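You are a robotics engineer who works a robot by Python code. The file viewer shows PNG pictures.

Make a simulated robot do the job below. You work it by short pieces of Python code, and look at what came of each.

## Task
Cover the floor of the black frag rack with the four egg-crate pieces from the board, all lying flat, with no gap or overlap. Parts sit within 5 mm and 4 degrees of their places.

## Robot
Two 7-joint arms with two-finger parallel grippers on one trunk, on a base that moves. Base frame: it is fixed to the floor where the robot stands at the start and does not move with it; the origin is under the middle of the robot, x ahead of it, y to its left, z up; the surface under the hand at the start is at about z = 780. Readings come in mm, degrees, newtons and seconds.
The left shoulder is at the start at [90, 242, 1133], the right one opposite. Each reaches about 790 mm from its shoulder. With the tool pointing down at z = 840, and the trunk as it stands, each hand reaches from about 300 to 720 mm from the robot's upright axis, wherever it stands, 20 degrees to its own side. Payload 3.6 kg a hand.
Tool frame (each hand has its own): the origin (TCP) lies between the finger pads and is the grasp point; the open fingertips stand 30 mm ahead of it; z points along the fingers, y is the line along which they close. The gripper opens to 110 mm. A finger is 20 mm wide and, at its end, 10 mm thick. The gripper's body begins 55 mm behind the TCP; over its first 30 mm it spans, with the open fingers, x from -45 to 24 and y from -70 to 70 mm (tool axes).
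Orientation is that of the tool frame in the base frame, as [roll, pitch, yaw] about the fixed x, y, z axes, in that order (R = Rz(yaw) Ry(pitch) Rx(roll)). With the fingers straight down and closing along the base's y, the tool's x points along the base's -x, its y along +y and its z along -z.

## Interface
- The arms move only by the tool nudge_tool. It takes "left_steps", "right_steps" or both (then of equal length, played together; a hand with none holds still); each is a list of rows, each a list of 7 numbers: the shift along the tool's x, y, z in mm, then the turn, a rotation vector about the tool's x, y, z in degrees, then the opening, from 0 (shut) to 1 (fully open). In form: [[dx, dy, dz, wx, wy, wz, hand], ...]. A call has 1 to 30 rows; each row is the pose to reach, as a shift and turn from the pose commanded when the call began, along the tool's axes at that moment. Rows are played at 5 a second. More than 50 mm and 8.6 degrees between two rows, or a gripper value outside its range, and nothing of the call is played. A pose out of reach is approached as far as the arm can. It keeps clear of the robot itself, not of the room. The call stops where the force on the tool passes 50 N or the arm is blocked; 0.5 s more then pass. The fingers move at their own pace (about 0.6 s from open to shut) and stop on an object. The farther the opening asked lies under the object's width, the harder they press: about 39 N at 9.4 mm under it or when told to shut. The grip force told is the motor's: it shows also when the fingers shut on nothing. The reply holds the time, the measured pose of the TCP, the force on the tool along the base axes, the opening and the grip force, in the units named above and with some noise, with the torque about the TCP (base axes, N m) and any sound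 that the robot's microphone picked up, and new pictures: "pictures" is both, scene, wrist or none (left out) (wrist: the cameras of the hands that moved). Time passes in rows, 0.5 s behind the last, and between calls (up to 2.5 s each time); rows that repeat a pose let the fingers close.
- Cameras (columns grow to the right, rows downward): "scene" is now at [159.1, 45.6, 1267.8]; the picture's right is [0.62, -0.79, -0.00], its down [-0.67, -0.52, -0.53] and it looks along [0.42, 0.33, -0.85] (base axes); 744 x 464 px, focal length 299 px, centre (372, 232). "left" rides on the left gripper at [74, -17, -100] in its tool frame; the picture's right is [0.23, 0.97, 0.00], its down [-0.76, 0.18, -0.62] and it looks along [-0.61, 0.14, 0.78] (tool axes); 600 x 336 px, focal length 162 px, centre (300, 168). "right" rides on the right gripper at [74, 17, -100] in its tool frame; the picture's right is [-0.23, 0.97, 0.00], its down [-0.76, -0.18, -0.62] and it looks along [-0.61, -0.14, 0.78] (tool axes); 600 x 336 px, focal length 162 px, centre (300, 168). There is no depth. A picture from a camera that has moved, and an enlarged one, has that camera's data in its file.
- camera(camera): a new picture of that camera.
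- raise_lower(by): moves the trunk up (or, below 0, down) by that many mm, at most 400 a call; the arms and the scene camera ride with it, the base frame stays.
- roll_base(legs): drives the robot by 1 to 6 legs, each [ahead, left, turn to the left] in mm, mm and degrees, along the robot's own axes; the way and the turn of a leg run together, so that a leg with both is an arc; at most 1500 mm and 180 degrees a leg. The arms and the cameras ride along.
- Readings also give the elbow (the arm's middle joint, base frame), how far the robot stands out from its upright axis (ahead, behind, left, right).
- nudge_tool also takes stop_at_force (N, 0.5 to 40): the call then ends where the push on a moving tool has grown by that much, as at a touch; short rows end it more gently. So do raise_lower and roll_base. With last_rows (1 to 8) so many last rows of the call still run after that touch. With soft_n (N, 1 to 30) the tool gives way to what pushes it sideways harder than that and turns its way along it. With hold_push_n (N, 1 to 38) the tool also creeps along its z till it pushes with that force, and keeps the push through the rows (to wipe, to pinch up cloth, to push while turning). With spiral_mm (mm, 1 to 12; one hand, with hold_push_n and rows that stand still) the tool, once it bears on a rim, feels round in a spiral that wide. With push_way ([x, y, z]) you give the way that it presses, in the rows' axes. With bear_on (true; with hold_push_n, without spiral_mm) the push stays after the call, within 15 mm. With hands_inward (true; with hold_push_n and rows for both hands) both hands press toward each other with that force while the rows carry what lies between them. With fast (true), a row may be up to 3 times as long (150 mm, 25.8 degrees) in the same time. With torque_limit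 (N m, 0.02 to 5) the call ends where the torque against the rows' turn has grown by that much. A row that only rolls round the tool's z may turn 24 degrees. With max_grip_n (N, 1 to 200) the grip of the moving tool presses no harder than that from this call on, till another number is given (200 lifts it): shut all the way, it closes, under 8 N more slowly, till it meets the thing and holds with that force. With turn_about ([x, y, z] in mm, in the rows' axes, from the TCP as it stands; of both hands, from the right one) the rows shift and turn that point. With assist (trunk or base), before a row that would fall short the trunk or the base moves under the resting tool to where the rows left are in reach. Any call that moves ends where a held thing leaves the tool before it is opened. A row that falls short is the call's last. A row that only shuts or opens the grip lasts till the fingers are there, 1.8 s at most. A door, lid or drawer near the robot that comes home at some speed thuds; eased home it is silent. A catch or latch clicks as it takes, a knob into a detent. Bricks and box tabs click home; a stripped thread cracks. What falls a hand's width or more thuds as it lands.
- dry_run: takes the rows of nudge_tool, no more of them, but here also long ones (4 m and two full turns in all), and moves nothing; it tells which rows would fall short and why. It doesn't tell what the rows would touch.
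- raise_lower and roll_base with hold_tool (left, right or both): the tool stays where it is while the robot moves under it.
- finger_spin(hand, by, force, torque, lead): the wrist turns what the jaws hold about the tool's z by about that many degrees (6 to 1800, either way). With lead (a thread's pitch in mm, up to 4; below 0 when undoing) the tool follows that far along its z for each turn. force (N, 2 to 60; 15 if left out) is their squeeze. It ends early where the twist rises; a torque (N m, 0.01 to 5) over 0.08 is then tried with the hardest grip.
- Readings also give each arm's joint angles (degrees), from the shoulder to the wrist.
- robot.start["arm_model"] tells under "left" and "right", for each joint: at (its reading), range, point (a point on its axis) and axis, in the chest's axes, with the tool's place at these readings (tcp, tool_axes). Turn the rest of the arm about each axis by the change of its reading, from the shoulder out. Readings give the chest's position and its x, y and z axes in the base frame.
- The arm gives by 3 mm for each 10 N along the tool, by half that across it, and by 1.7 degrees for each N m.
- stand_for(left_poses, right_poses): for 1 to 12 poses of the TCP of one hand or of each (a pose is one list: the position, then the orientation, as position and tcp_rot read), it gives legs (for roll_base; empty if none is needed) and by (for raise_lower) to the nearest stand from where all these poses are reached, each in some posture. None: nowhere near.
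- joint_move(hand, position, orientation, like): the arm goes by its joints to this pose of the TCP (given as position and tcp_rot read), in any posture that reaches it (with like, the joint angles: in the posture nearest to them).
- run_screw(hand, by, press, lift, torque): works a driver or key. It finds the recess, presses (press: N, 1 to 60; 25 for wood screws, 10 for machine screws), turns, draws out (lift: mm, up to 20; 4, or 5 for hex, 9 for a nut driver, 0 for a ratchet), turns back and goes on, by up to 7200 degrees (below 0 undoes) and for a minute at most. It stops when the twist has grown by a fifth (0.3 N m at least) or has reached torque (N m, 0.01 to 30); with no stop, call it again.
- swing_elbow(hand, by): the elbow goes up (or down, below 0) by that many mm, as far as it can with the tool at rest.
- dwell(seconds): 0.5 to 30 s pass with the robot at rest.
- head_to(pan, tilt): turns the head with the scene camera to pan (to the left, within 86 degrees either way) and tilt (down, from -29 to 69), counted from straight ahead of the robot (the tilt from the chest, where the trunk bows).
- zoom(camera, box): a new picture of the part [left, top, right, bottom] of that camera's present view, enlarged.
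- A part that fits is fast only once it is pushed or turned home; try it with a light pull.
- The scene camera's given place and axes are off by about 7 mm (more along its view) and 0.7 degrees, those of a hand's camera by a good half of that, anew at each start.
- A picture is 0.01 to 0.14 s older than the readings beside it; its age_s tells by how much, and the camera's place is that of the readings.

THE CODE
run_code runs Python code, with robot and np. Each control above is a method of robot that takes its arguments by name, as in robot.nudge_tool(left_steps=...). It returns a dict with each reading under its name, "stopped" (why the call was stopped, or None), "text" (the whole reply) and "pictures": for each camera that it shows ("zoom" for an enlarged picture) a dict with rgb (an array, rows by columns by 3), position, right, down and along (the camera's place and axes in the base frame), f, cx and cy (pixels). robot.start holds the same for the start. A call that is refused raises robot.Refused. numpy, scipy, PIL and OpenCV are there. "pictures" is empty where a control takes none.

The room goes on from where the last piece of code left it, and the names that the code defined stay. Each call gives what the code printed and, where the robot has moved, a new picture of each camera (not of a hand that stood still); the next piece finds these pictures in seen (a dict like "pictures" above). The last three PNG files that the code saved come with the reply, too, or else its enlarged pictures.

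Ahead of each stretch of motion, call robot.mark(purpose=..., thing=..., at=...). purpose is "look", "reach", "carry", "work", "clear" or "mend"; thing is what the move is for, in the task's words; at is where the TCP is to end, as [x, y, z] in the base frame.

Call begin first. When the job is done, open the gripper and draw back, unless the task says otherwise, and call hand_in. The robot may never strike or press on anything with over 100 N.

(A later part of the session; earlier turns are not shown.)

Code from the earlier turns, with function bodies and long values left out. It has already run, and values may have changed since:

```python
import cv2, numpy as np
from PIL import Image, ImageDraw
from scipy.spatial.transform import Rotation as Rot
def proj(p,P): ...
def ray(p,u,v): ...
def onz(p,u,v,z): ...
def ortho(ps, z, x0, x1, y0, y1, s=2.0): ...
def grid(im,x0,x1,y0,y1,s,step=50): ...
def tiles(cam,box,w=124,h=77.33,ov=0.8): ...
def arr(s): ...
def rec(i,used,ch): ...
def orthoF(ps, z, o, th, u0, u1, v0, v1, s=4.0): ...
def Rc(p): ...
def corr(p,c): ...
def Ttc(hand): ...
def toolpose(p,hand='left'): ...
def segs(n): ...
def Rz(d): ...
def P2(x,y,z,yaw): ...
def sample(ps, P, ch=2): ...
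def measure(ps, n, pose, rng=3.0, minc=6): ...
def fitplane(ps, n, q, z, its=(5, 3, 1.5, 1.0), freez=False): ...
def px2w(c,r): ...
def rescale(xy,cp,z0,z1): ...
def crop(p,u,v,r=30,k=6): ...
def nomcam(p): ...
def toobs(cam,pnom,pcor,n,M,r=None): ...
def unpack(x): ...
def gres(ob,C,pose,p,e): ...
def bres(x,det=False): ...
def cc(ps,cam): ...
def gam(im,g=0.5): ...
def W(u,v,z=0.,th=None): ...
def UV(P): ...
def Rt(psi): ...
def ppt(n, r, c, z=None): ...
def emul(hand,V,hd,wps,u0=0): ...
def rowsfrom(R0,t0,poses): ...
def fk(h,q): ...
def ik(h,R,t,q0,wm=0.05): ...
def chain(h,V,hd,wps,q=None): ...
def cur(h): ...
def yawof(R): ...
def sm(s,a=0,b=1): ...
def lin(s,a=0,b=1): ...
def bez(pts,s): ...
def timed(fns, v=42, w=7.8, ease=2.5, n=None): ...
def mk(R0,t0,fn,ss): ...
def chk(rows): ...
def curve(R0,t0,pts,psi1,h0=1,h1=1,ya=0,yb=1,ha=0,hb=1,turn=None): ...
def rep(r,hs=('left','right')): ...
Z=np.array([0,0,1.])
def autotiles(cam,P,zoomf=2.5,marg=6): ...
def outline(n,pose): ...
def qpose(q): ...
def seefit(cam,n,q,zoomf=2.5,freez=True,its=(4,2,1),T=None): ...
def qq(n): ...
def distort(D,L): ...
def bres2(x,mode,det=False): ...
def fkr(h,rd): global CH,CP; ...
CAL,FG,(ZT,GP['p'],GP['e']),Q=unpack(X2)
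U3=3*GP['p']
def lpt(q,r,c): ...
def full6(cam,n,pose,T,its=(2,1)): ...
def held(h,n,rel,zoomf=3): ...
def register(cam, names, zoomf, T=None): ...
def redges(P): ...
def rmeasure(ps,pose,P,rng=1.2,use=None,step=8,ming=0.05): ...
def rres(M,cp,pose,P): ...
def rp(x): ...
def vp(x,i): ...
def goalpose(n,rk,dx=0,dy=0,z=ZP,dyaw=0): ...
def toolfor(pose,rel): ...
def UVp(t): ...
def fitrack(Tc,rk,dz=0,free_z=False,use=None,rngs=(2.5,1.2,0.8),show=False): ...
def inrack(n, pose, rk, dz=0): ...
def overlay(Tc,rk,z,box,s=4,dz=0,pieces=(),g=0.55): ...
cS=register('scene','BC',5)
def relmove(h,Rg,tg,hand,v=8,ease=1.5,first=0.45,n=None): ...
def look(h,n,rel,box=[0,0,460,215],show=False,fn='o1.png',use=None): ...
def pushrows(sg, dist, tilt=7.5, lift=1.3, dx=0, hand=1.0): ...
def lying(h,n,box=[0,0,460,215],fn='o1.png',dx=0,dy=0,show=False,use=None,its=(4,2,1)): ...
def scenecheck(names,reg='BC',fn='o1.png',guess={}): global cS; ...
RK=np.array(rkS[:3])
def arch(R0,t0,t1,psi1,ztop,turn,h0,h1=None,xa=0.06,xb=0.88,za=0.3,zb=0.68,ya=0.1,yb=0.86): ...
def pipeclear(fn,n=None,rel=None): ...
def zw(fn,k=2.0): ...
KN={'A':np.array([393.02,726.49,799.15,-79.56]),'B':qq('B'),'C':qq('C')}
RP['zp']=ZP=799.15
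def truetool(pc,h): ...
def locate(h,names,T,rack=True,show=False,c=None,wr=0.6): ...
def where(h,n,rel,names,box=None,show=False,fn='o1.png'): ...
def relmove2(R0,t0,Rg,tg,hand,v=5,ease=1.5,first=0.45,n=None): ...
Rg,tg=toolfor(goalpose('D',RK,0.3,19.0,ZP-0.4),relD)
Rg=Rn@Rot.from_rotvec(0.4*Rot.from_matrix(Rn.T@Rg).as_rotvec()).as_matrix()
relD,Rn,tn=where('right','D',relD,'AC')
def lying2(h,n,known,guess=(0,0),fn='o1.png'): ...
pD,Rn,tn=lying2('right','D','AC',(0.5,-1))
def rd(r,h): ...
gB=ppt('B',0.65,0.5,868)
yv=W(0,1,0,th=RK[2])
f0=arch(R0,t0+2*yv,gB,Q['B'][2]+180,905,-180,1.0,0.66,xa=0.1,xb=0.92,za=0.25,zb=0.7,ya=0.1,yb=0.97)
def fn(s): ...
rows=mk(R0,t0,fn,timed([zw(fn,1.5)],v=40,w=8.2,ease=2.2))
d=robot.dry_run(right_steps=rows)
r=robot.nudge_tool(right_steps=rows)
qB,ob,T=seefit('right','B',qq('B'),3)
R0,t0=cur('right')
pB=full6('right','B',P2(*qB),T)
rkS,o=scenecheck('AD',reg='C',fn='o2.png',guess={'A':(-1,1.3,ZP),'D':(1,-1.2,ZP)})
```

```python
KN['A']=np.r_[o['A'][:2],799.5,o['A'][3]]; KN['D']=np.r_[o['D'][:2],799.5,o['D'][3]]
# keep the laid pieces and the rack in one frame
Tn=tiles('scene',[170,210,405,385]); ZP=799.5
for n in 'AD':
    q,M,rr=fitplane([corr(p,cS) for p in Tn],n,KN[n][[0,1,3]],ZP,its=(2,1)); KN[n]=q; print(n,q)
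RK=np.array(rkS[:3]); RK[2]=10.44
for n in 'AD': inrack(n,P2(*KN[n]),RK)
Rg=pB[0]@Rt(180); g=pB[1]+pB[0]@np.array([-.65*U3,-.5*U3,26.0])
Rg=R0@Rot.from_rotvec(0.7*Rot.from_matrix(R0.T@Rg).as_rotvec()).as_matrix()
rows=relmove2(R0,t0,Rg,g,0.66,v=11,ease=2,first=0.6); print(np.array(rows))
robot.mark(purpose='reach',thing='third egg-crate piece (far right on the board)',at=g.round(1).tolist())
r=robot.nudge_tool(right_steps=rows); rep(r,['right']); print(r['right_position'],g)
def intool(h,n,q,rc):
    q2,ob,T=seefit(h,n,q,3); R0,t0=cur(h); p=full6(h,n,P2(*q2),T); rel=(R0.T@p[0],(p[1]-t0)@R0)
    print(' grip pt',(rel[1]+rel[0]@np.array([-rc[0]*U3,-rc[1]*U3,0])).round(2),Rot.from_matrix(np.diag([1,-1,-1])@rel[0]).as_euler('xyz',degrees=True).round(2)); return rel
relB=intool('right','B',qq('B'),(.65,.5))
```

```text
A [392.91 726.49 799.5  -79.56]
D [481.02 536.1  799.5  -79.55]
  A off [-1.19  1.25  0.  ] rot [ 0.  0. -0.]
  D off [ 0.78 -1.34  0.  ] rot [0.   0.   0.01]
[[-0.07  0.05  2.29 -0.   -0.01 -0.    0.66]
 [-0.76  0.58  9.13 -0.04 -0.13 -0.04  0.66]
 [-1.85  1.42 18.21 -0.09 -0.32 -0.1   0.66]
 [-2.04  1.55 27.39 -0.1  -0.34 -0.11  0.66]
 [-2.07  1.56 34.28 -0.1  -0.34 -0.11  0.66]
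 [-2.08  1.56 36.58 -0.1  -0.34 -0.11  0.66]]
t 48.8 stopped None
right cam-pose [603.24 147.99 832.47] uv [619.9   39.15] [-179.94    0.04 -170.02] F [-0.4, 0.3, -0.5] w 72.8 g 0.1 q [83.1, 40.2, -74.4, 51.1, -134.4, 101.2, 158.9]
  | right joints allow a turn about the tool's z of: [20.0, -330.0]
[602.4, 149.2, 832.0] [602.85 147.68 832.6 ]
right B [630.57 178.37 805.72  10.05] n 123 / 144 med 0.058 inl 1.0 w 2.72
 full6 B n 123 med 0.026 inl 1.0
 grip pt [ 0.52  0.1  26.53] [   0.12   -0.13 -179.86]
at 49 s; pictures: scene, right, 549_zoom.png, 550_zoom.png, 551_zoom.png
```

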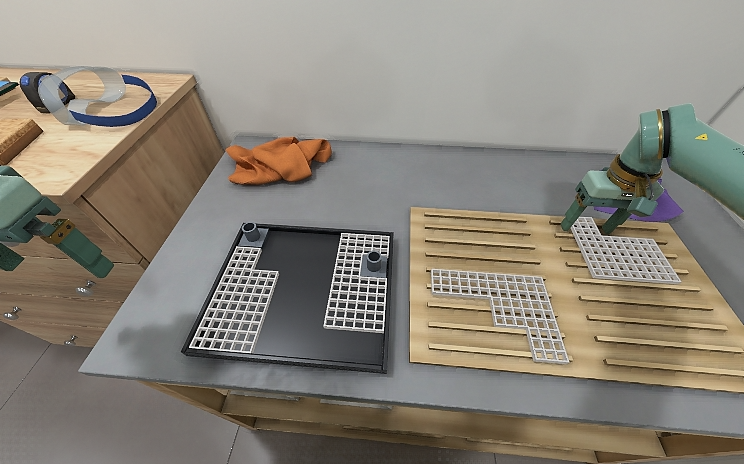

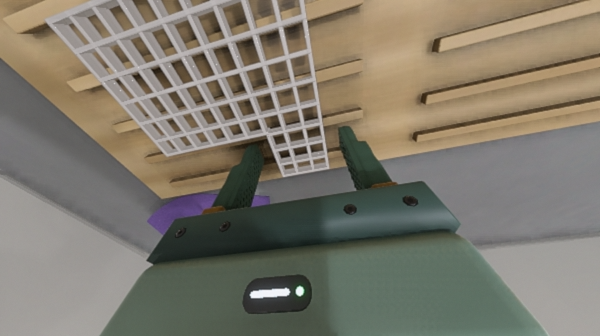

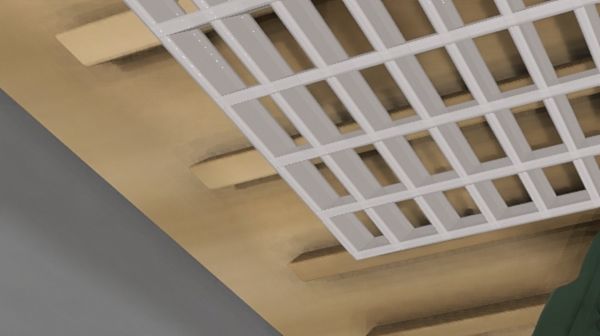

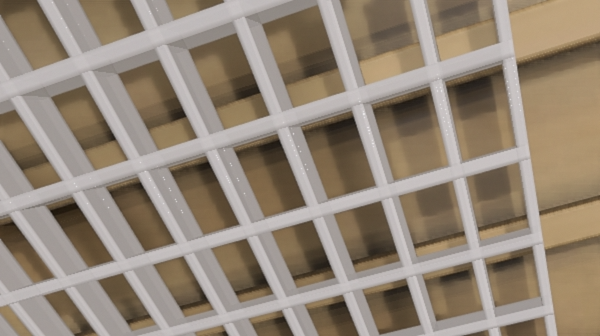

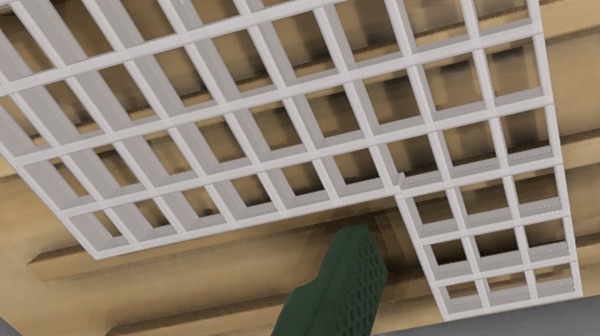

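```python
r=robot.nudge_tool(right_steps=[[0,0,0.8,0,0,0,0.6],[0,0,0.8,0,0,0,0.25]],max_grip_n=22); rep(r,['right']); print(r['right_position'])
relB=intool('right','B',qq('B'),(.65,.5))
a=robot.zoom(camera='right',box=[250,115,350,171])['pictures']['zoom']
Image.fromarray(a['rgb']).resize((1200,672)).save('o1.png')
```

```text
t 50.5 stopped None
right cam-pose [603.36 148.14 832.13] uv [620.04  39.28] [-179.96   -0.07 -170.05] F [0.5, -0.3, 1.3] w 48.5 g 19.0 q [83.1, 40.1, -74.4, 50.8, -134.4, 101.2, 158.8]
  | right joints allow a turn about the tool's z of: [20.0, -330.0]
[602.4, 149.3, 831.7]
right B [631.07 178.52 805.71   9.98] n 123 / 144 med 0.052 inl 1.0 w 2.72
 full6 B n 123 med 0.026 inl 1.0
 grip pt [ 0.1   0.06 26.27] [   0.09   -0.18 -179.92]
at 51 s; pictures: scene, right, o1.png
```

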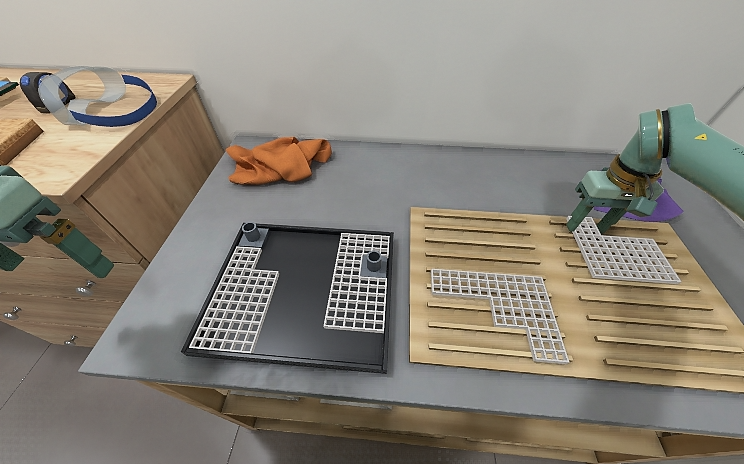

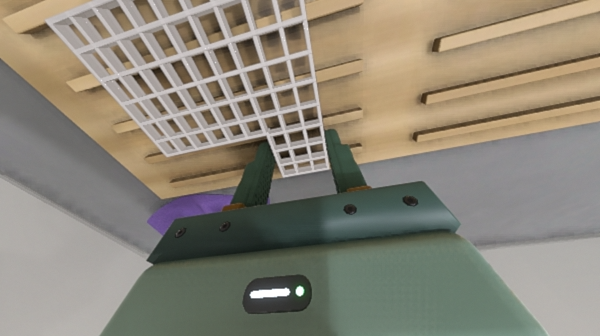

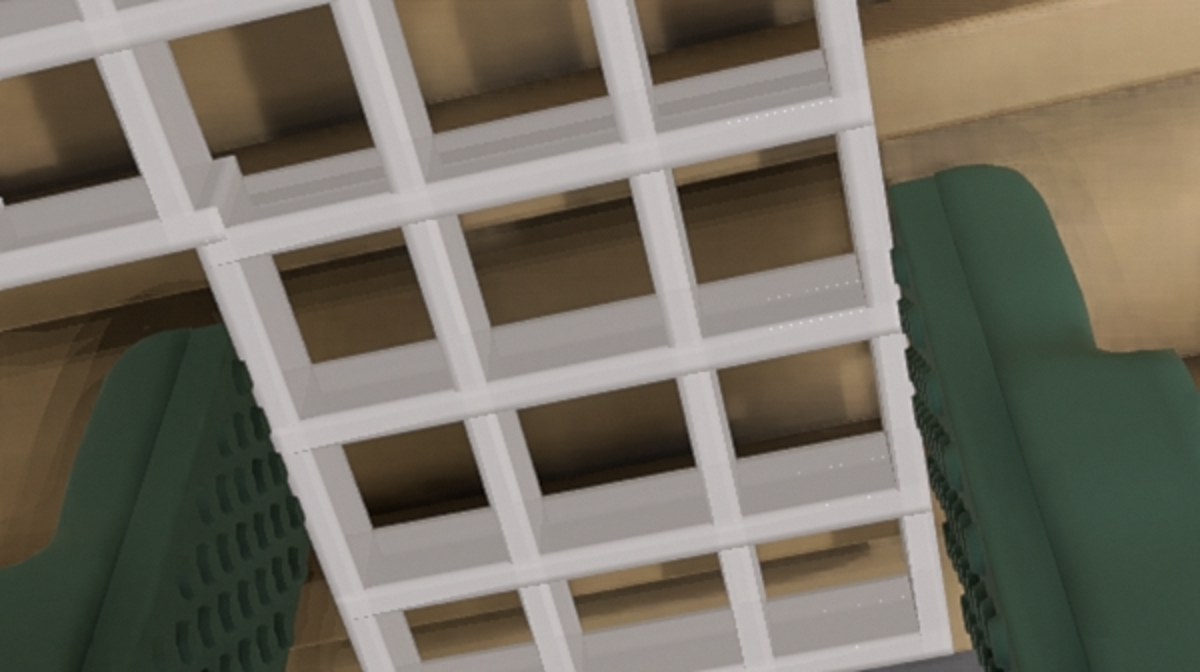

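```python
R0,t0=rd(r,'right')
robot.mark(purpose='carry',thing='third egg-crate piece',at=(t0+22*Z).round(1).tolist())
r=robot.nudge_tool(right_steps=[[0,0,-z,0,0,0,0.25] for z in (2,8,16,22)]); rep(r,['right']); print(r['right_position'])
relB=held('right','B',relB); print(relB[1]+relB[0]@np.array([-.65*U3,-.5*U3,0]))
Image.fromarray(robot.zoom(camera='scene',box=[540,170,700,290])['pictures']['zoom']['rgb']).save('o1.png')
```

```text
t 51.6 stopped None
right cam-pose [603.29 148.15 853.57] uv [619.97  39.3 ] [ 179.94   -0.08 -170.11] F [-0.7, -0.3, -0.1] w 48.2 g 23.6 q [85.3, 41.2, -75.1, 52.9, -134.7, 104.0, 158.5]
  | right joints allow a turn about the tool's z of: [20.0, -330.0]
[602.9, 147.8, 853.3]
 full6 B n 123 med 0.034 inl 1.0
 in tool [-32.45  25.23  26.16] [   0.1    -0.15 -179.91]
[ 0.12  0.1  26.29]
at 52 s; pictures: scene, right, o1.png
```

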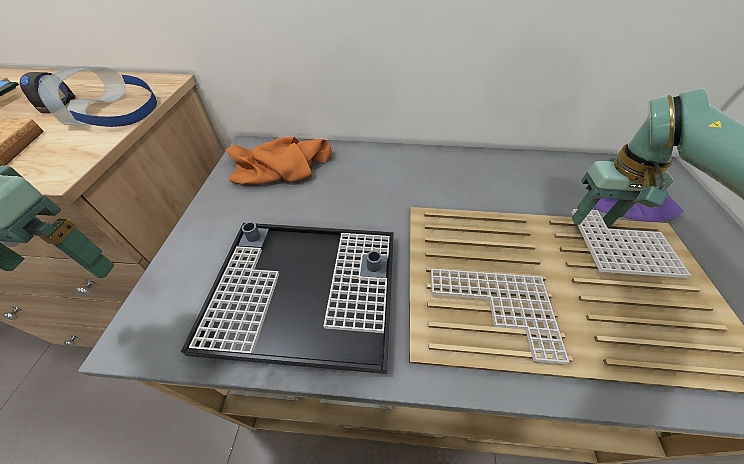

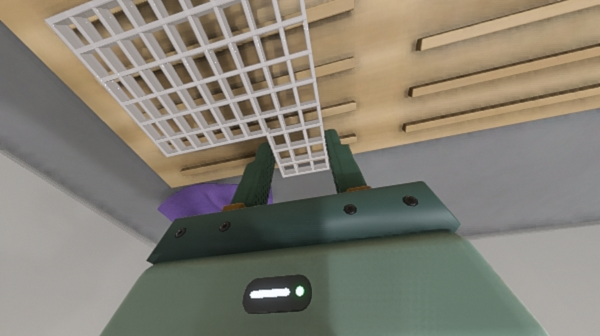

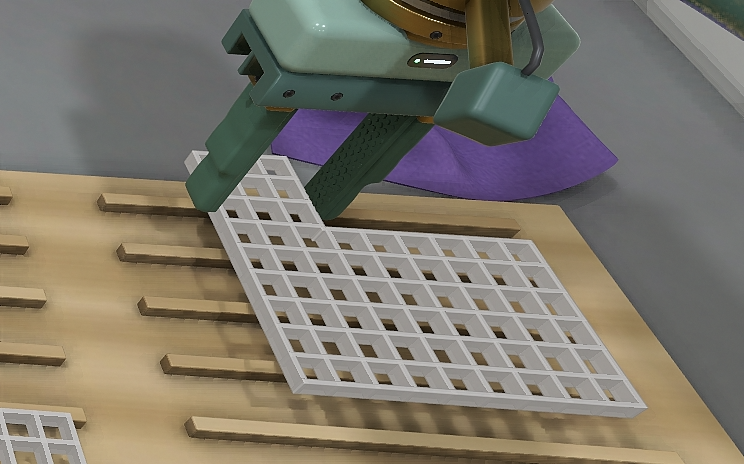

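```python
R0,t0=rd(r,'right'); Rg,tg=toolfor(goalpose('B',RK,0.2,-0.6,ZP+19),relB)
fn=arch(R0,t0,tg,yawof(Rg),892,180,0.25,xa=0.02,xb=0.86,za=0.25,zb=0.76,ya=0.0,yb=0.88)
rows=mk(R0,t0,fn,timed([zw(fn,2)],v=40,w=8.2,ease=2.5)); d=robot.dry_run(right_steps=rows); print(chk(rows),pipeclear(fn,'B',relB),d['text']); print(np.array(rows)[-7:].round(1))
assert 'every row' in d['text'] and len(rows)<=30 and pipeclear(fn,'B',relB)>9
robot.mark(purpose='carry',thing='third egg-crate piece into the frag rack',at=tg.round(1).tolist())
r=robot.nudge_tool(right_steps=rows); rep(r,['right']); print(r['right_position'],r['right_tcp_rot'],tg)
relB,Rn,tn=where('right','B',relB,'ADC')
```

```text
(27, np.float64(32.0), np.float64(7.93)) 12.2 every row is in reach
[[ 162.3  495.8  -39.    -0.1    0.  -156.9    0.2]
 [ 168.2  513.7  -38.8   -0.1    0.  -164.8    0.2]
 [ 172.2  525.8  -35.6   -0.2    0.  -172.8    0.2]
 [ 173.1  528.5  -26.6   -0.2   -0.  -180.4    0.2]
 [ 173.1  528.5   -7.3   -0.2   -0.  -180.4    0.2]
 [ 173.2  528.5    4.3   -0.2   -0.  -180.4    0.2]
 [ 173.2  528.5    8.2   -0.2   -0.  -180.4    0.2]]
t 57.3 stopped None
right cam-pose [339.9  637.93 844.58] uv [447.2  567.89] [179.84   0.33  10.28] F [0.4, -0.4, -0.3] w 48.2 g 23.2 q [93.7, -12.2, -99.5, 68.5, -122.9, 96.1, 52.8]
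  | right joints allow a turn about the tool's z of: [130.0, -230.0]
[339.9, 638.7, 846.0] [179.9, 0.5, 10.3] [341.46 638.69 844.79]
 locate right extra [-1.08 -0.15 -0.85  0.07 -0.03 -0.11] [('A', 81, 0.04), ('D', 92, 0.02), ('C', 8, 0.39)] rack 194 0.14
 full6 B n 123 med 0.022 inl 0.99
 in tool [-32.59  25.15  26.12] [   0.05   -0.18 -179.93]
  B off [-0.75 -0.16 18.78] rot [-0.14  0.42 -0.03]
 tool [340.73 639.04 845.05] [179.91   0.24  10.35]
at 57 s; pictures: scene, right, o1.png
```

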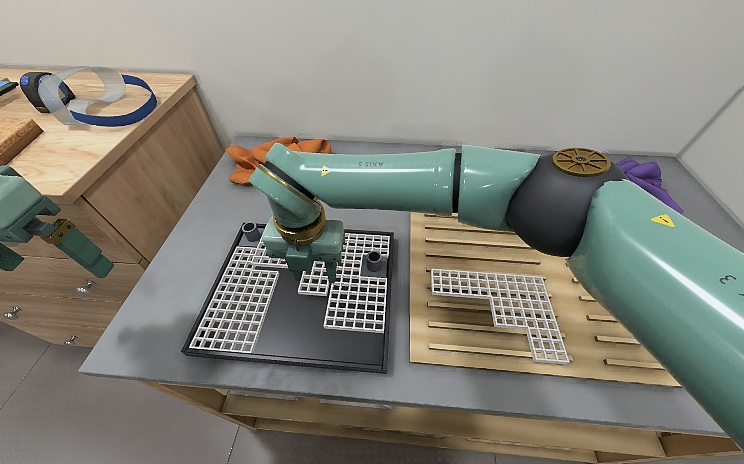

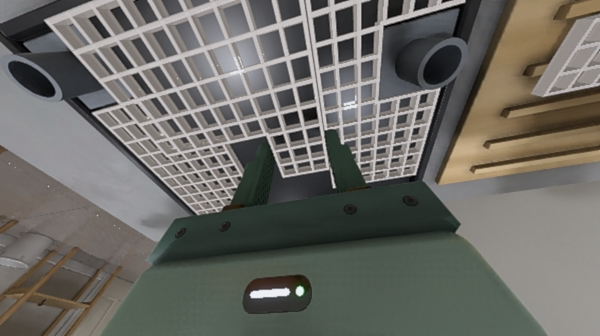

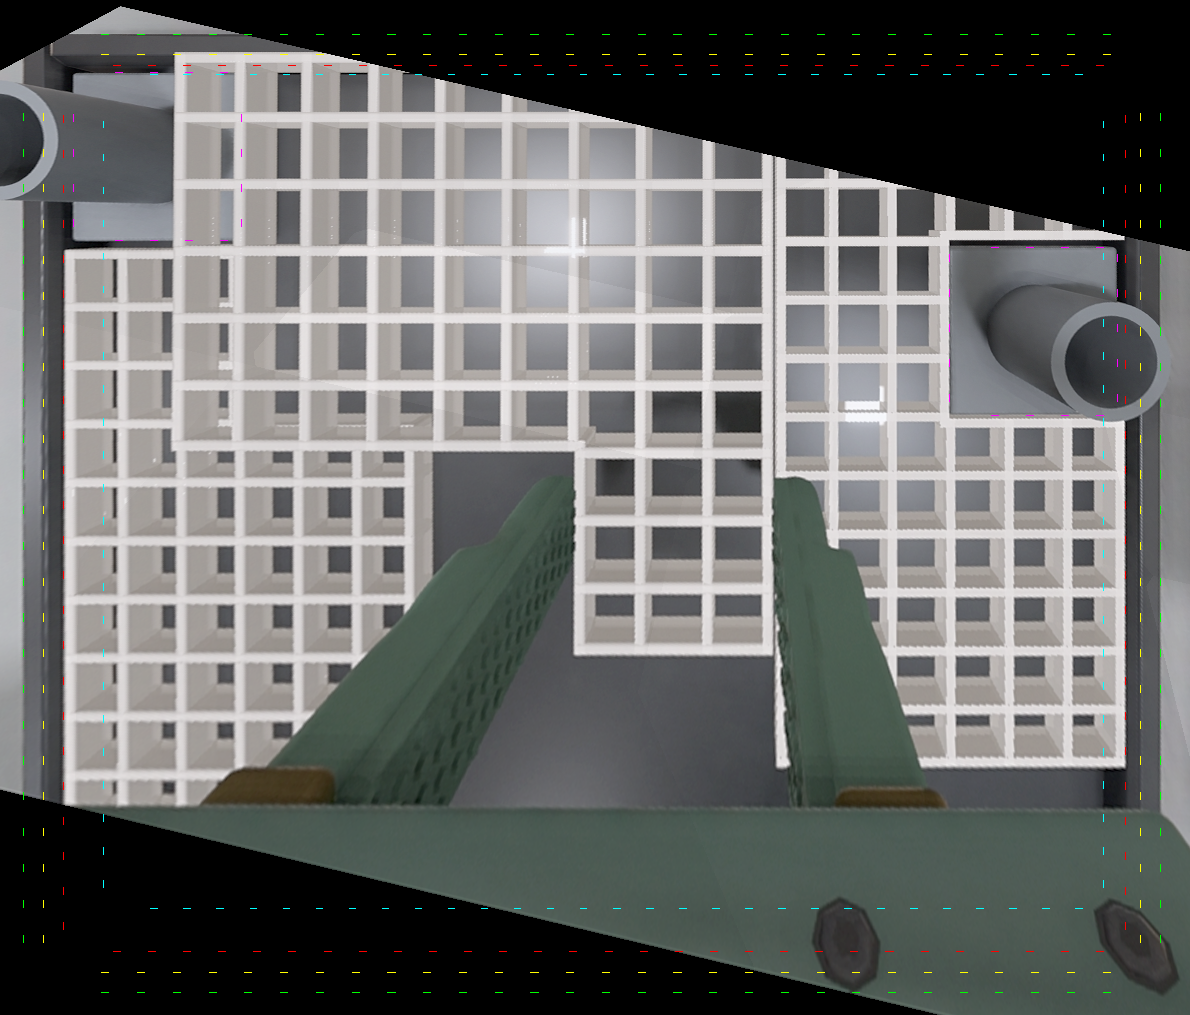

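```python
def damp(Rn,tn,pose,rel,k=0.7):
    Rg,tg=toolfor(pose,rel); Rg=Rn@Rot.from_rotvec(k*Rot.from_matrix(Rn.T@Rg).as_rotvec()).as_matrix(); return Rg,tg
Rg,tg=damp(Rn,tn,goalpose('B',RK,0.1,-0.8,ZP+4.4),relB)
rows=relmove2(Rn,tn,Rg,tg,0.25,v=3.5,first=0.3); print(np.array(rows))
robot.mark(purpose='carry',thing='third egg-crate piece into its gap',at=tg.round(1).tolist())
r=robot.nudge_tool(right_steps=rows,stop_at_force=3); rep(r,['right']); print(r['right_position'],r['right_tcp_rot'],tg)
relB,Rn,tn=where('right','B',relB,'AD')
```

```text
[[ 0.1   0.1   1.06  0.01  0.04 -0.    0.25]
 [ 0.69  0.71  4.16  0.1   0.29 -0.02  0.25]
 [ 0.71  0.72  7.38  0.1   0.29 -0.02  0.25]
 [ 0.73  0.71 10.61  0.1   0.29 -0.02  0.25]
 [ 0.74  0.71 13.83  0.1   0.29 -0.02  0.25]
 [ 0.74  0.7  14.9   0.1   0.29 -0.02  0.25]]
t 58.9 stopped None
right cam-pose [341.15 638.07 828.92] uv [448.46 567.81] [179.85  -0.11  10.21] F [0.4, 0.5, 0.6] w 48.6 g 23.0 q [92.0, -12.5, -100.4, 67.3, -123.8, 94.5, 53.1]
  | right joints allow a turn about the tool's z of: [130.0, -230.0]
[341.5, 638.3, 830.0] [179.8, -0.1, 10.2] [341.53 638.45 830.15]
 locate right extra [-0.66 -0.33 -1.23  0.08 -0.02 -0.11] [('A', 76, 0.03), ('D', 88, 0.02)] rack 166 0.16
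 full6 B n 123 med 0.021 inl 1.0
 in tool [-32.58  25.15  26.1 ] [   0.06   -0.18 -179.93]
  B off [ 1.04 -0.83  3.75] rot [-0.15 -0.02 -0.09]
 tool [342.35 638.73 829.57] [179.91  -0.2   10.28]
at 59 s; pictures: scene, right, o1.png
```

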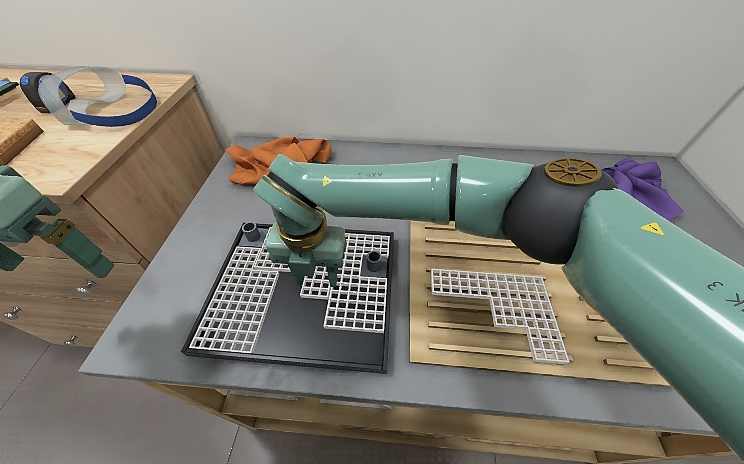

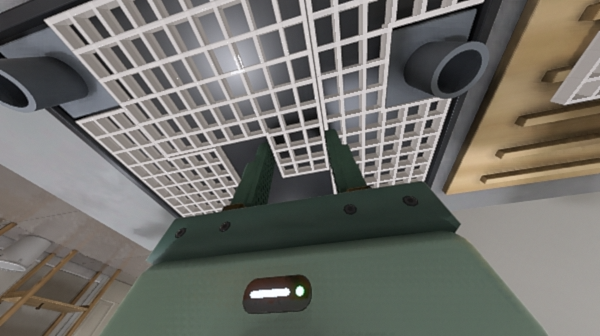

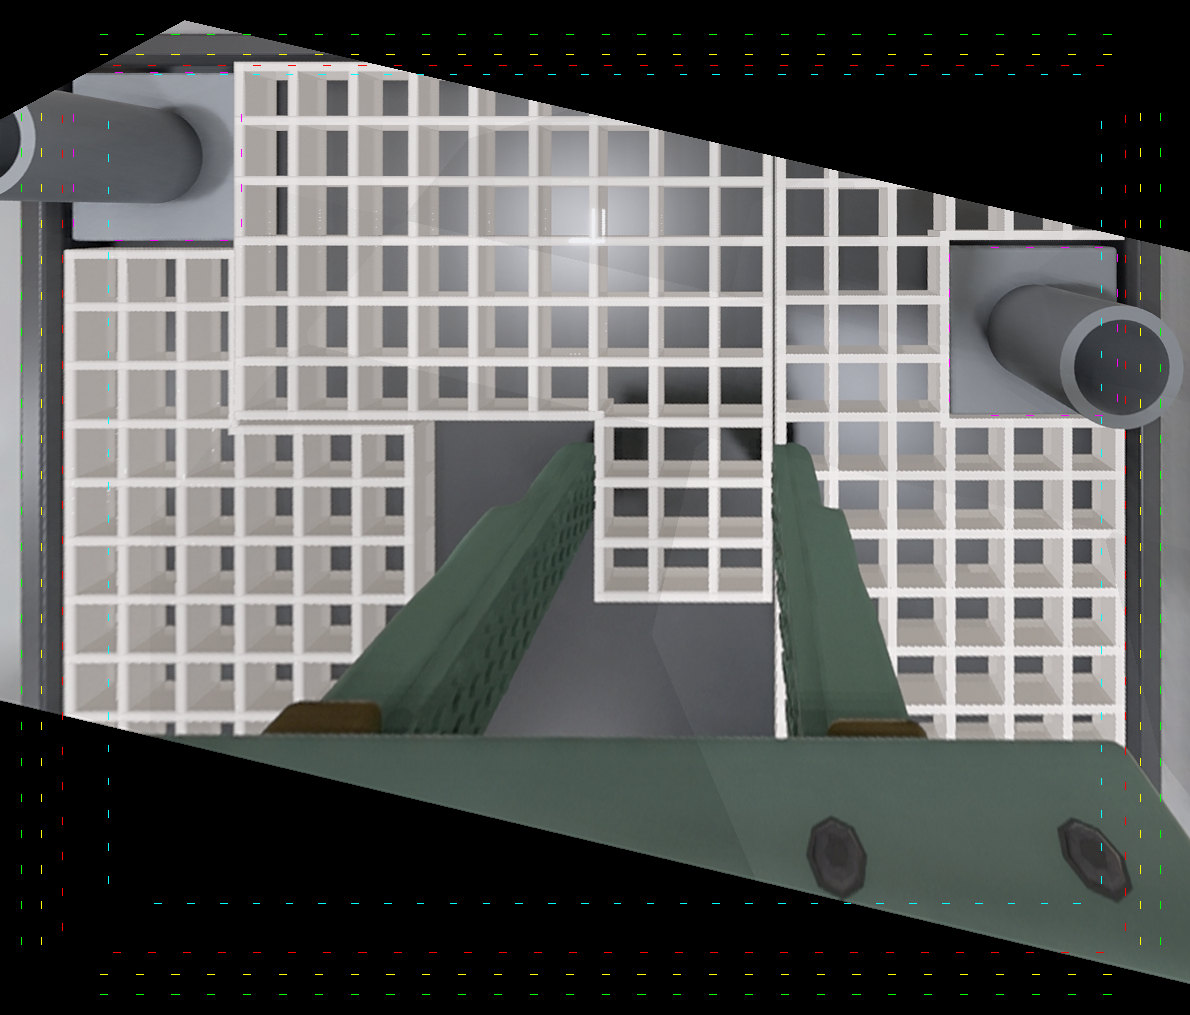

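```python
robot.mark(purpose='clear',thing='third egg-crate piece',at=(tn+20*Z).round(1).tolist())
r=robot.nudge_tool(right_steps=[[0,0,-0.3,0,0,0,0.52],[0,0,-0.5,0,0,0,0.52],[0,0,-3,0,0,0,0.54],[0,0,-10,0,0,0,0.6],[0,0,-20,0,0,0,0.7]]); rep(r,['right'])
pB,Rn,tn=lying2('right','B','AD',(0.8,-0.8))
```

```text
t 60.5 stopped None
right cam-pose [339.9  640.43 850.52] uv [447.64 570.35] [179.9   -0.04  10.45] F [-0.3, 0.6, 0.1] w 77.2 g 0.1 q [94.4, -12.3, -99.5, 68.7, -122.7, 96.3, 52.7]
  | right joints allow a turn about the tool's z of: [130.0, -230.0]
 locate right extra [ 0.68 -1.62 -0.56  0.13  0.08 -0.07] [('A', 77, 0.04), ('D', 91, 0.02)] rack 211 0.14
 full6 B n 127 med 0.023 inl 0.99
  B off [ 0.92 -0.77 -0.16] rot [ 0.05 -0.   -0.15]
at 60 s; pictures: scene, right, o1.png
```

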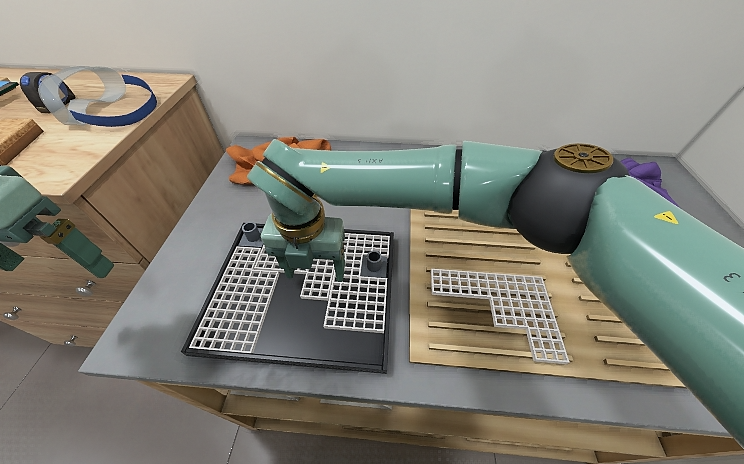

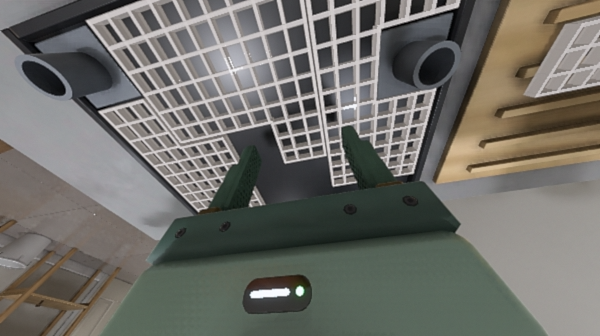

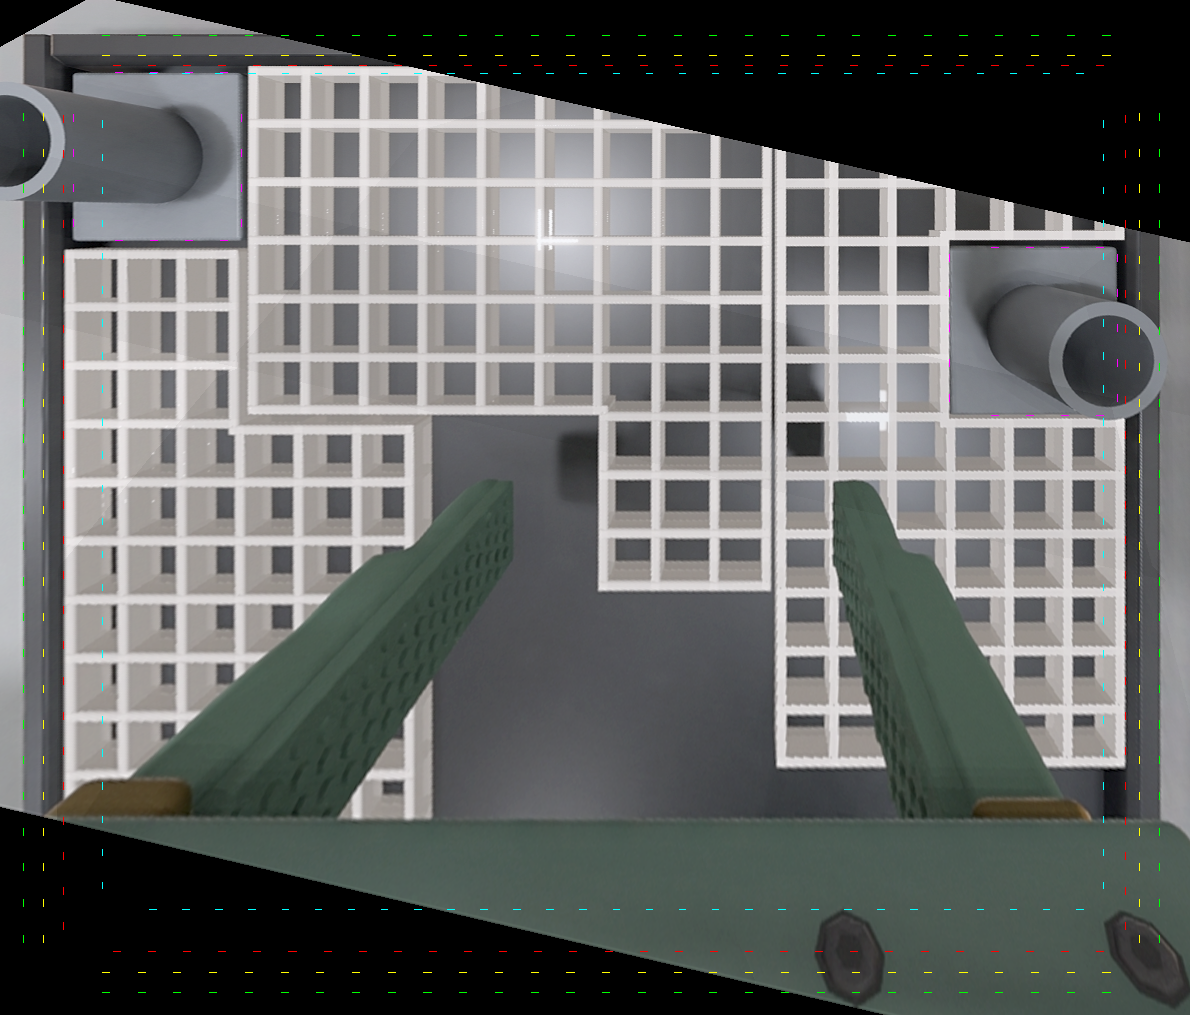

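```python
KN['B']=np.r_[pB[1][:2],ZP,yawof(pB[0])]
rc=(1.45,3.0)
R0,t0=Rn,tn; gC=ppt('C',*rc,868)
G=goalpose('C',RK); pl=G[1]+G[0]@np.array([-rc[0]*U3,-rc[1]*U3,30.5]); print(UVp(pl))
test=[(Rt(10.2),gC+20*Z,1),(Rt(10.2),gC-36*Z,1),(Rt(10.2),gC+20*Z,1),(Rt(100),(gC+pl)/2*[1,1,0]+890*Z,1),(Rt(190.4),pl+60*Z,1),(Rt(190.4),pl,1),(Rt(190.4),pl+W(-8,8,-3),1)]
d=robot.dry_run(right_steps=rowsfrom(R0,t0,test)); print(d['text']); assert 'every row' in d['text']
fn=arch(R0,t0,gC,Q['C'][2],890,0,0.7,1.0,xa=0.02,xb=0.95,za=0.3,zb=0.7)
rows=mk(R0,t0,fn,timed([zw(fn,1.5)],v=40,ease=3)); print(chk(rows),pipeclear(fn))
robot.mark(purpose='reach',thing='last egg-crate piece (stepped)',at=gC.round(1).tolist())
r=robot.nudge_tool(right_steps=rows); rep(r,['right']); print(r['right_position'],gC)
relC=intool('right','C',qq('C'),rc)
rkS,o=scenecheck('ADB',reg='',fn='o2.png',guess={'A':(-1,1.3,ZP),'D':(1,-1.2,ZP),'B':(1,-.8,ZP)})
```

```text
[388.5 593.7 831.5]
every row is in reach
(14, np.float64(37.6), np.float64(0.07)) 34.5
t 63.5 stopped None
right cam-pose [372.92 280.48 866.86] uv [416.59 210.23] [-179.7     0.06   10.38] F [-0.5, 0.6, -0.8] w 108.3 g 0.1 q [100.1, 55.0, -103.6, 122.3, -126.2, 93.0, 40.7]
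  | right joints allow a turn about the tool's z of: [160.0, -220.0]
[375.5, 281.0, 867.2] [375.39 282.44 868.  ]
right C [418.16 443.1  805.67  10.15] n 147 / 147 med 0.039 inl 1.0 w 2.61
 full6 C n 147 med 0.02 inl 1.0
 grip pt [ 0.6  -1.31 61.1 ] [-0.36  0.08 -0.18]
 rack [440.55 593.58] 10.41 dz 0.73 n 467 med 0.17
scene A [392.94 726.33 799.58 -79.57] n 144 / 144 med 0.011 inl 1.0 w 2.69
  A off [-0.57  1.44 -0.65] rot [0.   0.   0.02]
scene D [480.86 535.85 799.85 -79.56] n 146 / 147 med 0.013 inl 1.0 w 2.55
  D off [ 1.3  -1.17 -0.38] rot [0.   0.   0.03]
scene B [ 314.65  608.13  799.54 -169.72] n 144 / 144 med 0.009 inl 1.0 w 2.7
  B off [ 1.55 -0.51 -0.69] rot [ 0.    0.   -0.13]
at 64 s; pictures: scene, right, o2.png
```

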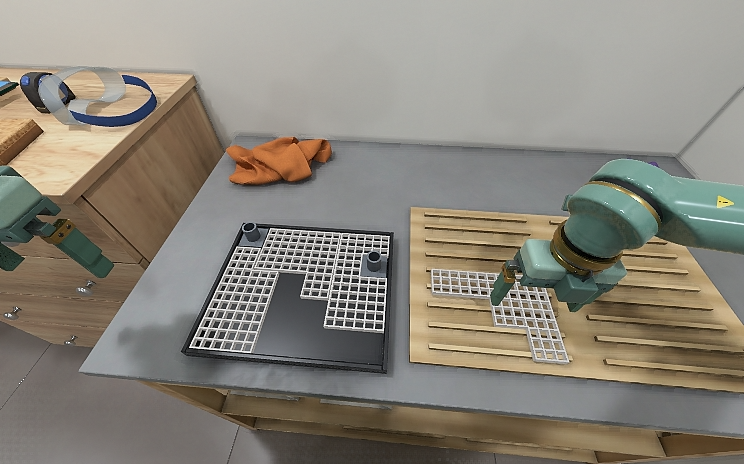

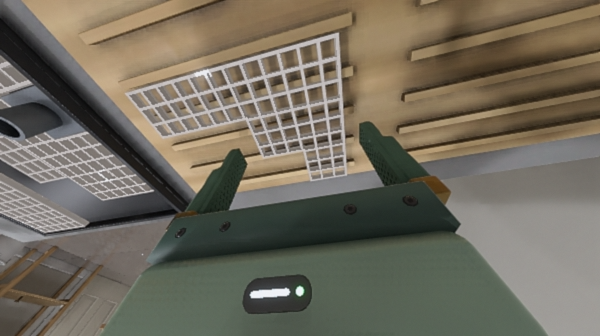

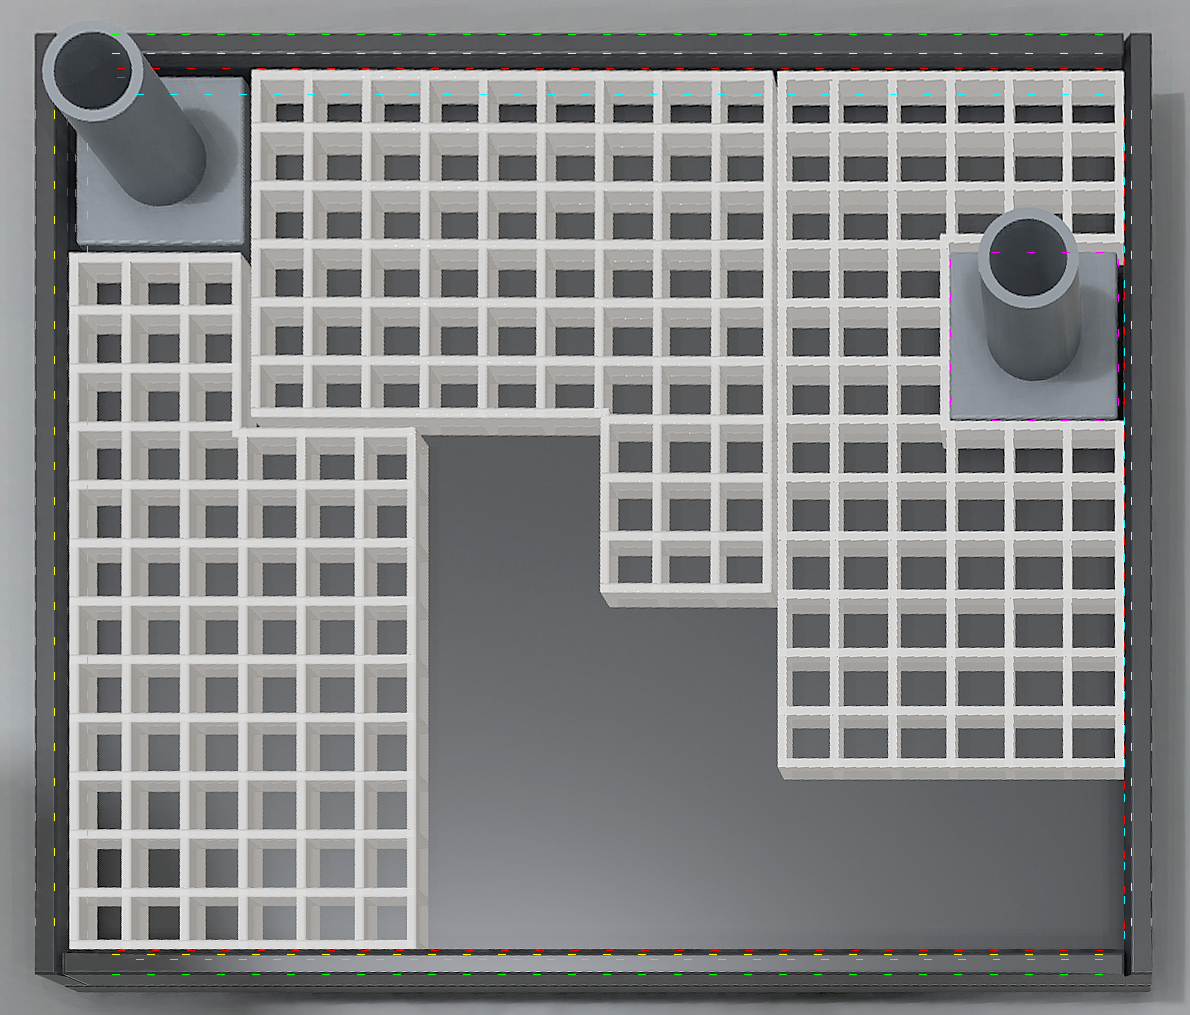

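```python
R0,t0=cur('right'); pC=(R0@relC[0],R0@relC[1]+t0)
Rg=pC[0]@Rt(0); g=pC[1]+pC[0]@np.array([-rc[0]*U3,-rc[1]*U3,25.7])
Rg=R0@Rot.from_rotvec(0.6*Rot.from_matrix(R0.T@Rg).as_rotvec()).as_matrix()
rows=relmove2(R0,t0,Rg,g,1.0,v=11,ease=2,first=0.6); print(np.array(rows))
robot.mark(purpose='reach',thing='last egg-crate piece (stepped)',at=ppt('C',*rc,831.3).round(1).tolist())
r=robot.nudge_tool(right_steps=rows); rep(r,['right']); print(r['right_position'],g)
relC=intool('right','C',qq('C'),rc)
Image.fromarray(robot.zoom(camera='right',box=[180,60,420,200])['pictures']['zoom']['rgb']).save('o1.png')
```

```text
[[ 0.02 -0.04  2.22 -0.01 -0.    0.    1.  ]
 [ 0.23 -0.57  8.84 -0.08 -0.02  0.04  1.  ]
 [ 0.57 -1.44 17.66 -0.2  -0.04  0.1   1.  ]
 [ 0.63 -1.52 26.53 -0.22 -0.05  0.11  1.  ]
 [ 0.63 -1.48 33.18 -0.22 -0.05  0.11  1.  ]
 [ 0.64 -1.47 35.4  -0.22 -0.05  0.11  1.  ]]
t 65.3 stopped None
right cam-pose [374.67 283.19 831.47] uv [418.78 212.59] [179.87   0.01   9.9 ] F [0.0, -0.6, 0.4] w 108.3 g 0.1 q [95.4, 53.3, -104.8, 119.9, -129.5, 89.4, 43.2]
  | right joints allow a turn about the tool's z of: [160.0, -230.0]
[375.1, 282.8, 830.9] [373.21 282.21 831.47]
right C [420.06 443.56 805.41  10.07] n 144 / 147 med 0.041 inl 1.0 w 2.6
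 full6 C n 144 med 0.013 inl 1.0
 grip pt [ 0.08  0.43 25.92] [0.02 0.05 0.21]
at 65 s; pictures: scene, right, o1.png
```

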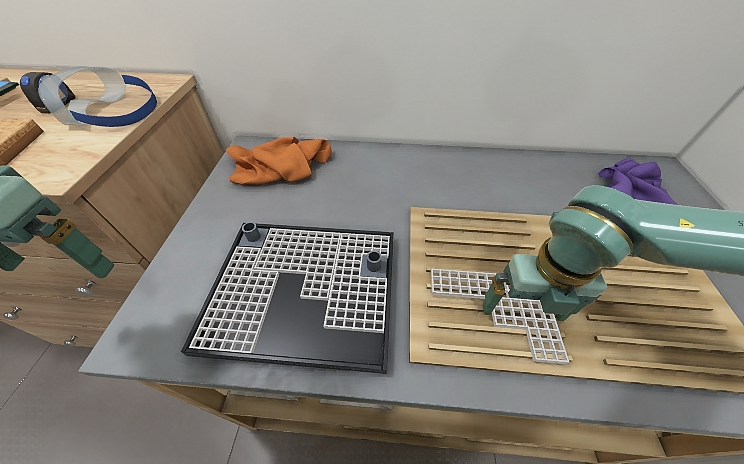

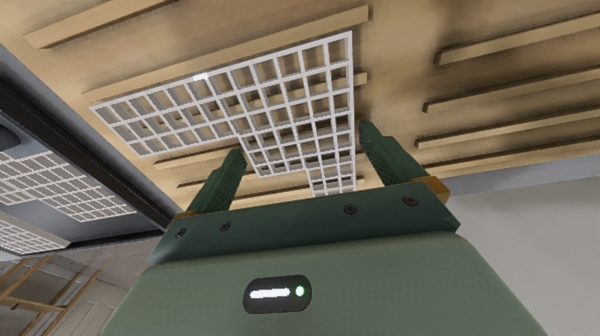

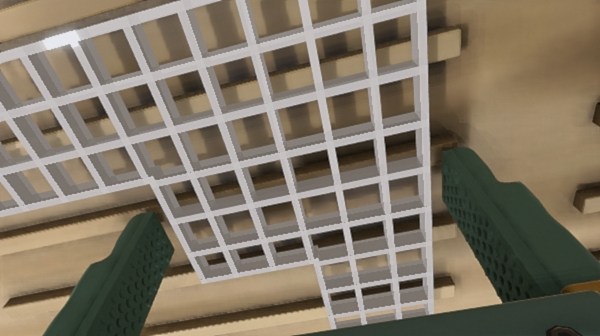

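```python
r=robot.nudge_tool(right_steps=[[0,0.2,0,0,0,0,0.7],[0,0.2,0,0,0,0,0.7]],max_grip_n=22); rep(r,['right']); print(r['right_position'])
relC=intool('right','C',qq('C'),rc)
R0,t0=rd(r,'right'); Rg,tg=toolfor(goalpose('C',RK,0.2,0.45,ZP+19),relC)
fn=arch(R0,t0,tg,yawof(Rg),890,180,0.7,xa=0.05,xb=0.9,za=0.22,zb=0.78,ya=0.07,yb=0.9)
rows=mk(R0,t0,fn,timed([zw(fn,2)],v=40,w=8.2,ease=2.5)); d=robot.dry_run(right_steps=rows); print(chk(rows),pipeclear(fn,'C',relC),d['text']); print(np.array(rows).round(1)[[0,1,2,3,4,-6,-5,-4,-3,-2,-1]])
```

```text
t 66.5 stopped None
right cam-pose [374.25 283.08 831.89] uv [418.35 212.55] [179.87   0.02   9.9 ] F [-0.5, 0.7, 1.6] w 98.5 g 23.2 q [95.4, 53.4, -104.8, 120.0, -129.5, 89.5, 43.2]
  | right joints allow a turn about the tool's z of: [160.0, -230.0]
[374.7, 282.7, 831.4]
right C [419.55 443.72 805.4    9.99] n 144 / 147 med 0.04 inl 1.0 w 2.6
 full6 C n 144 med 0.013 inl 1.0
 grip pt [-0.18  0.05 26.36] [0.03 0.04 0.13]
(28, np.float64(20.9), np.float64(8.07)) 22.7 every row is in reach
[[  -0.     0.    -3.9    0.     0.    -0.     0.7]
 [  -0.1    0.   -15.7    0.     0.    -0.     0.7]
 [  -0.3   -1.5  -35.4   -0.     0.    -1.5    0.7]
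 [  -1.1  -10.5  -49.7   -0.     0.    -9.6    0.7]
 [  -2.2  -23.8  -56.6   -0.1    0.   -17.7    0.7]
 [ -31.3 -364.5  -58.4   -0.3    0.  -162.9    0.7]
 [ -32.3 -375.6  -55.6   -0.3    0.  -170.9    0.7]
 [ -32.8 -381.6  -47.5   -0.3    0.  -179.     0.7]
 [ -32.7 -381.8  -29.1   -0.3   -0.  -180.5    0.7]
 [ -32.7 -381.8  -17.3   -0.3   -0.  -180.5    0.7]
 [ -32.7 -381.8  -13.3   -0.3   -0.  -180.5    0.7]]
at 67 s; pictures: scene, right, 666_zoom.png, 667_zoom.png, 668_zoom.png
```

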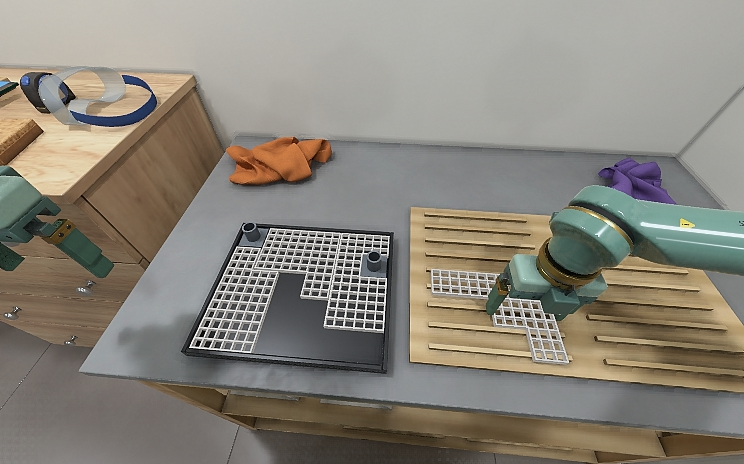

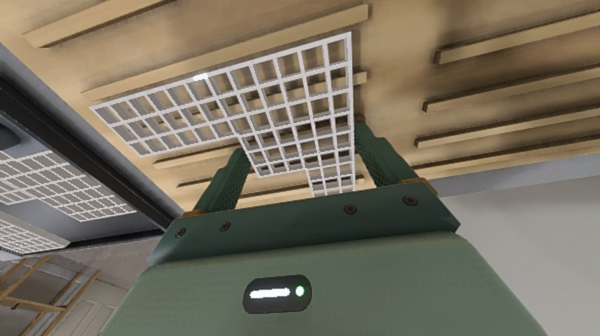

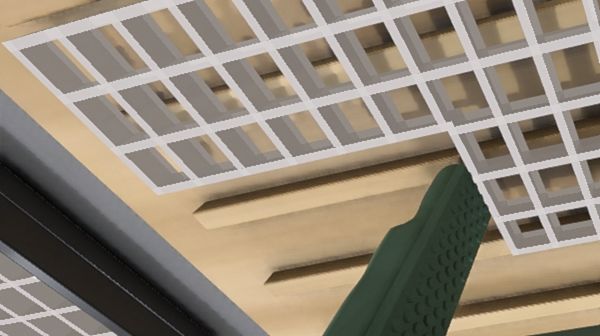

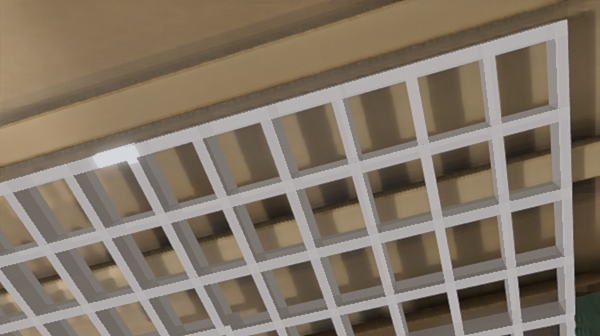

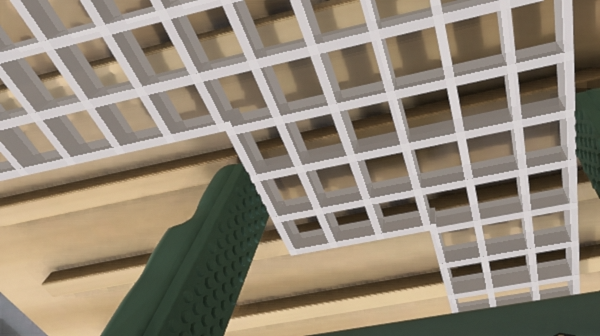

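```python
robot.mark(purpose='carry',thing='last egg-crate piece into the frag rack',at=tg.round(1).tolist())
r=robot.nudge_tool(right_steps=rows); rep(r,['right']); print(r['right_position'],r['right_tcp_rot'],tg)
relC,Rn,tn=where('right','C',relC,'ADB')
```

```text
t 72.5 stopped None
right cam-pose [276.75 653.26 845.08] uv [387.75 594.13] [-179.83   -0.05 -169.58] F [0.8, 0.3, -0.4] w 98.5 g 22.4 q [104.8, -18.6, -111.8, 76.2, -104.4, 81.5, -110.6]
  | right joints allow a turn about the tool's z of: [300.0, -60.0]
[276.1, 652.7, 844.0] [-179.8, -0.1, -169.5] [277.58 653.37 844.86]
 locate right extra [ 0.4   0.69  0.56  0.11  0.06 -0.1 ] [('A', 105, 0.05), ('D', 53, 0.04), ('B', 32, 0.08)] rack 217 0.21
 full6 C n 144 med 0.017 inl 0.99
 in tool [  72.24 -150.59   26.3 ] [0.03 0.05 0.13]
  C off [ 0.19  0.68 19.23] rot [-0.19  0.12  0.23]
 tool [277.47 653.75 844.92] [-179.84   -0.17 -169.46]
at 73 s; pictures: scene, right, o1.png
```

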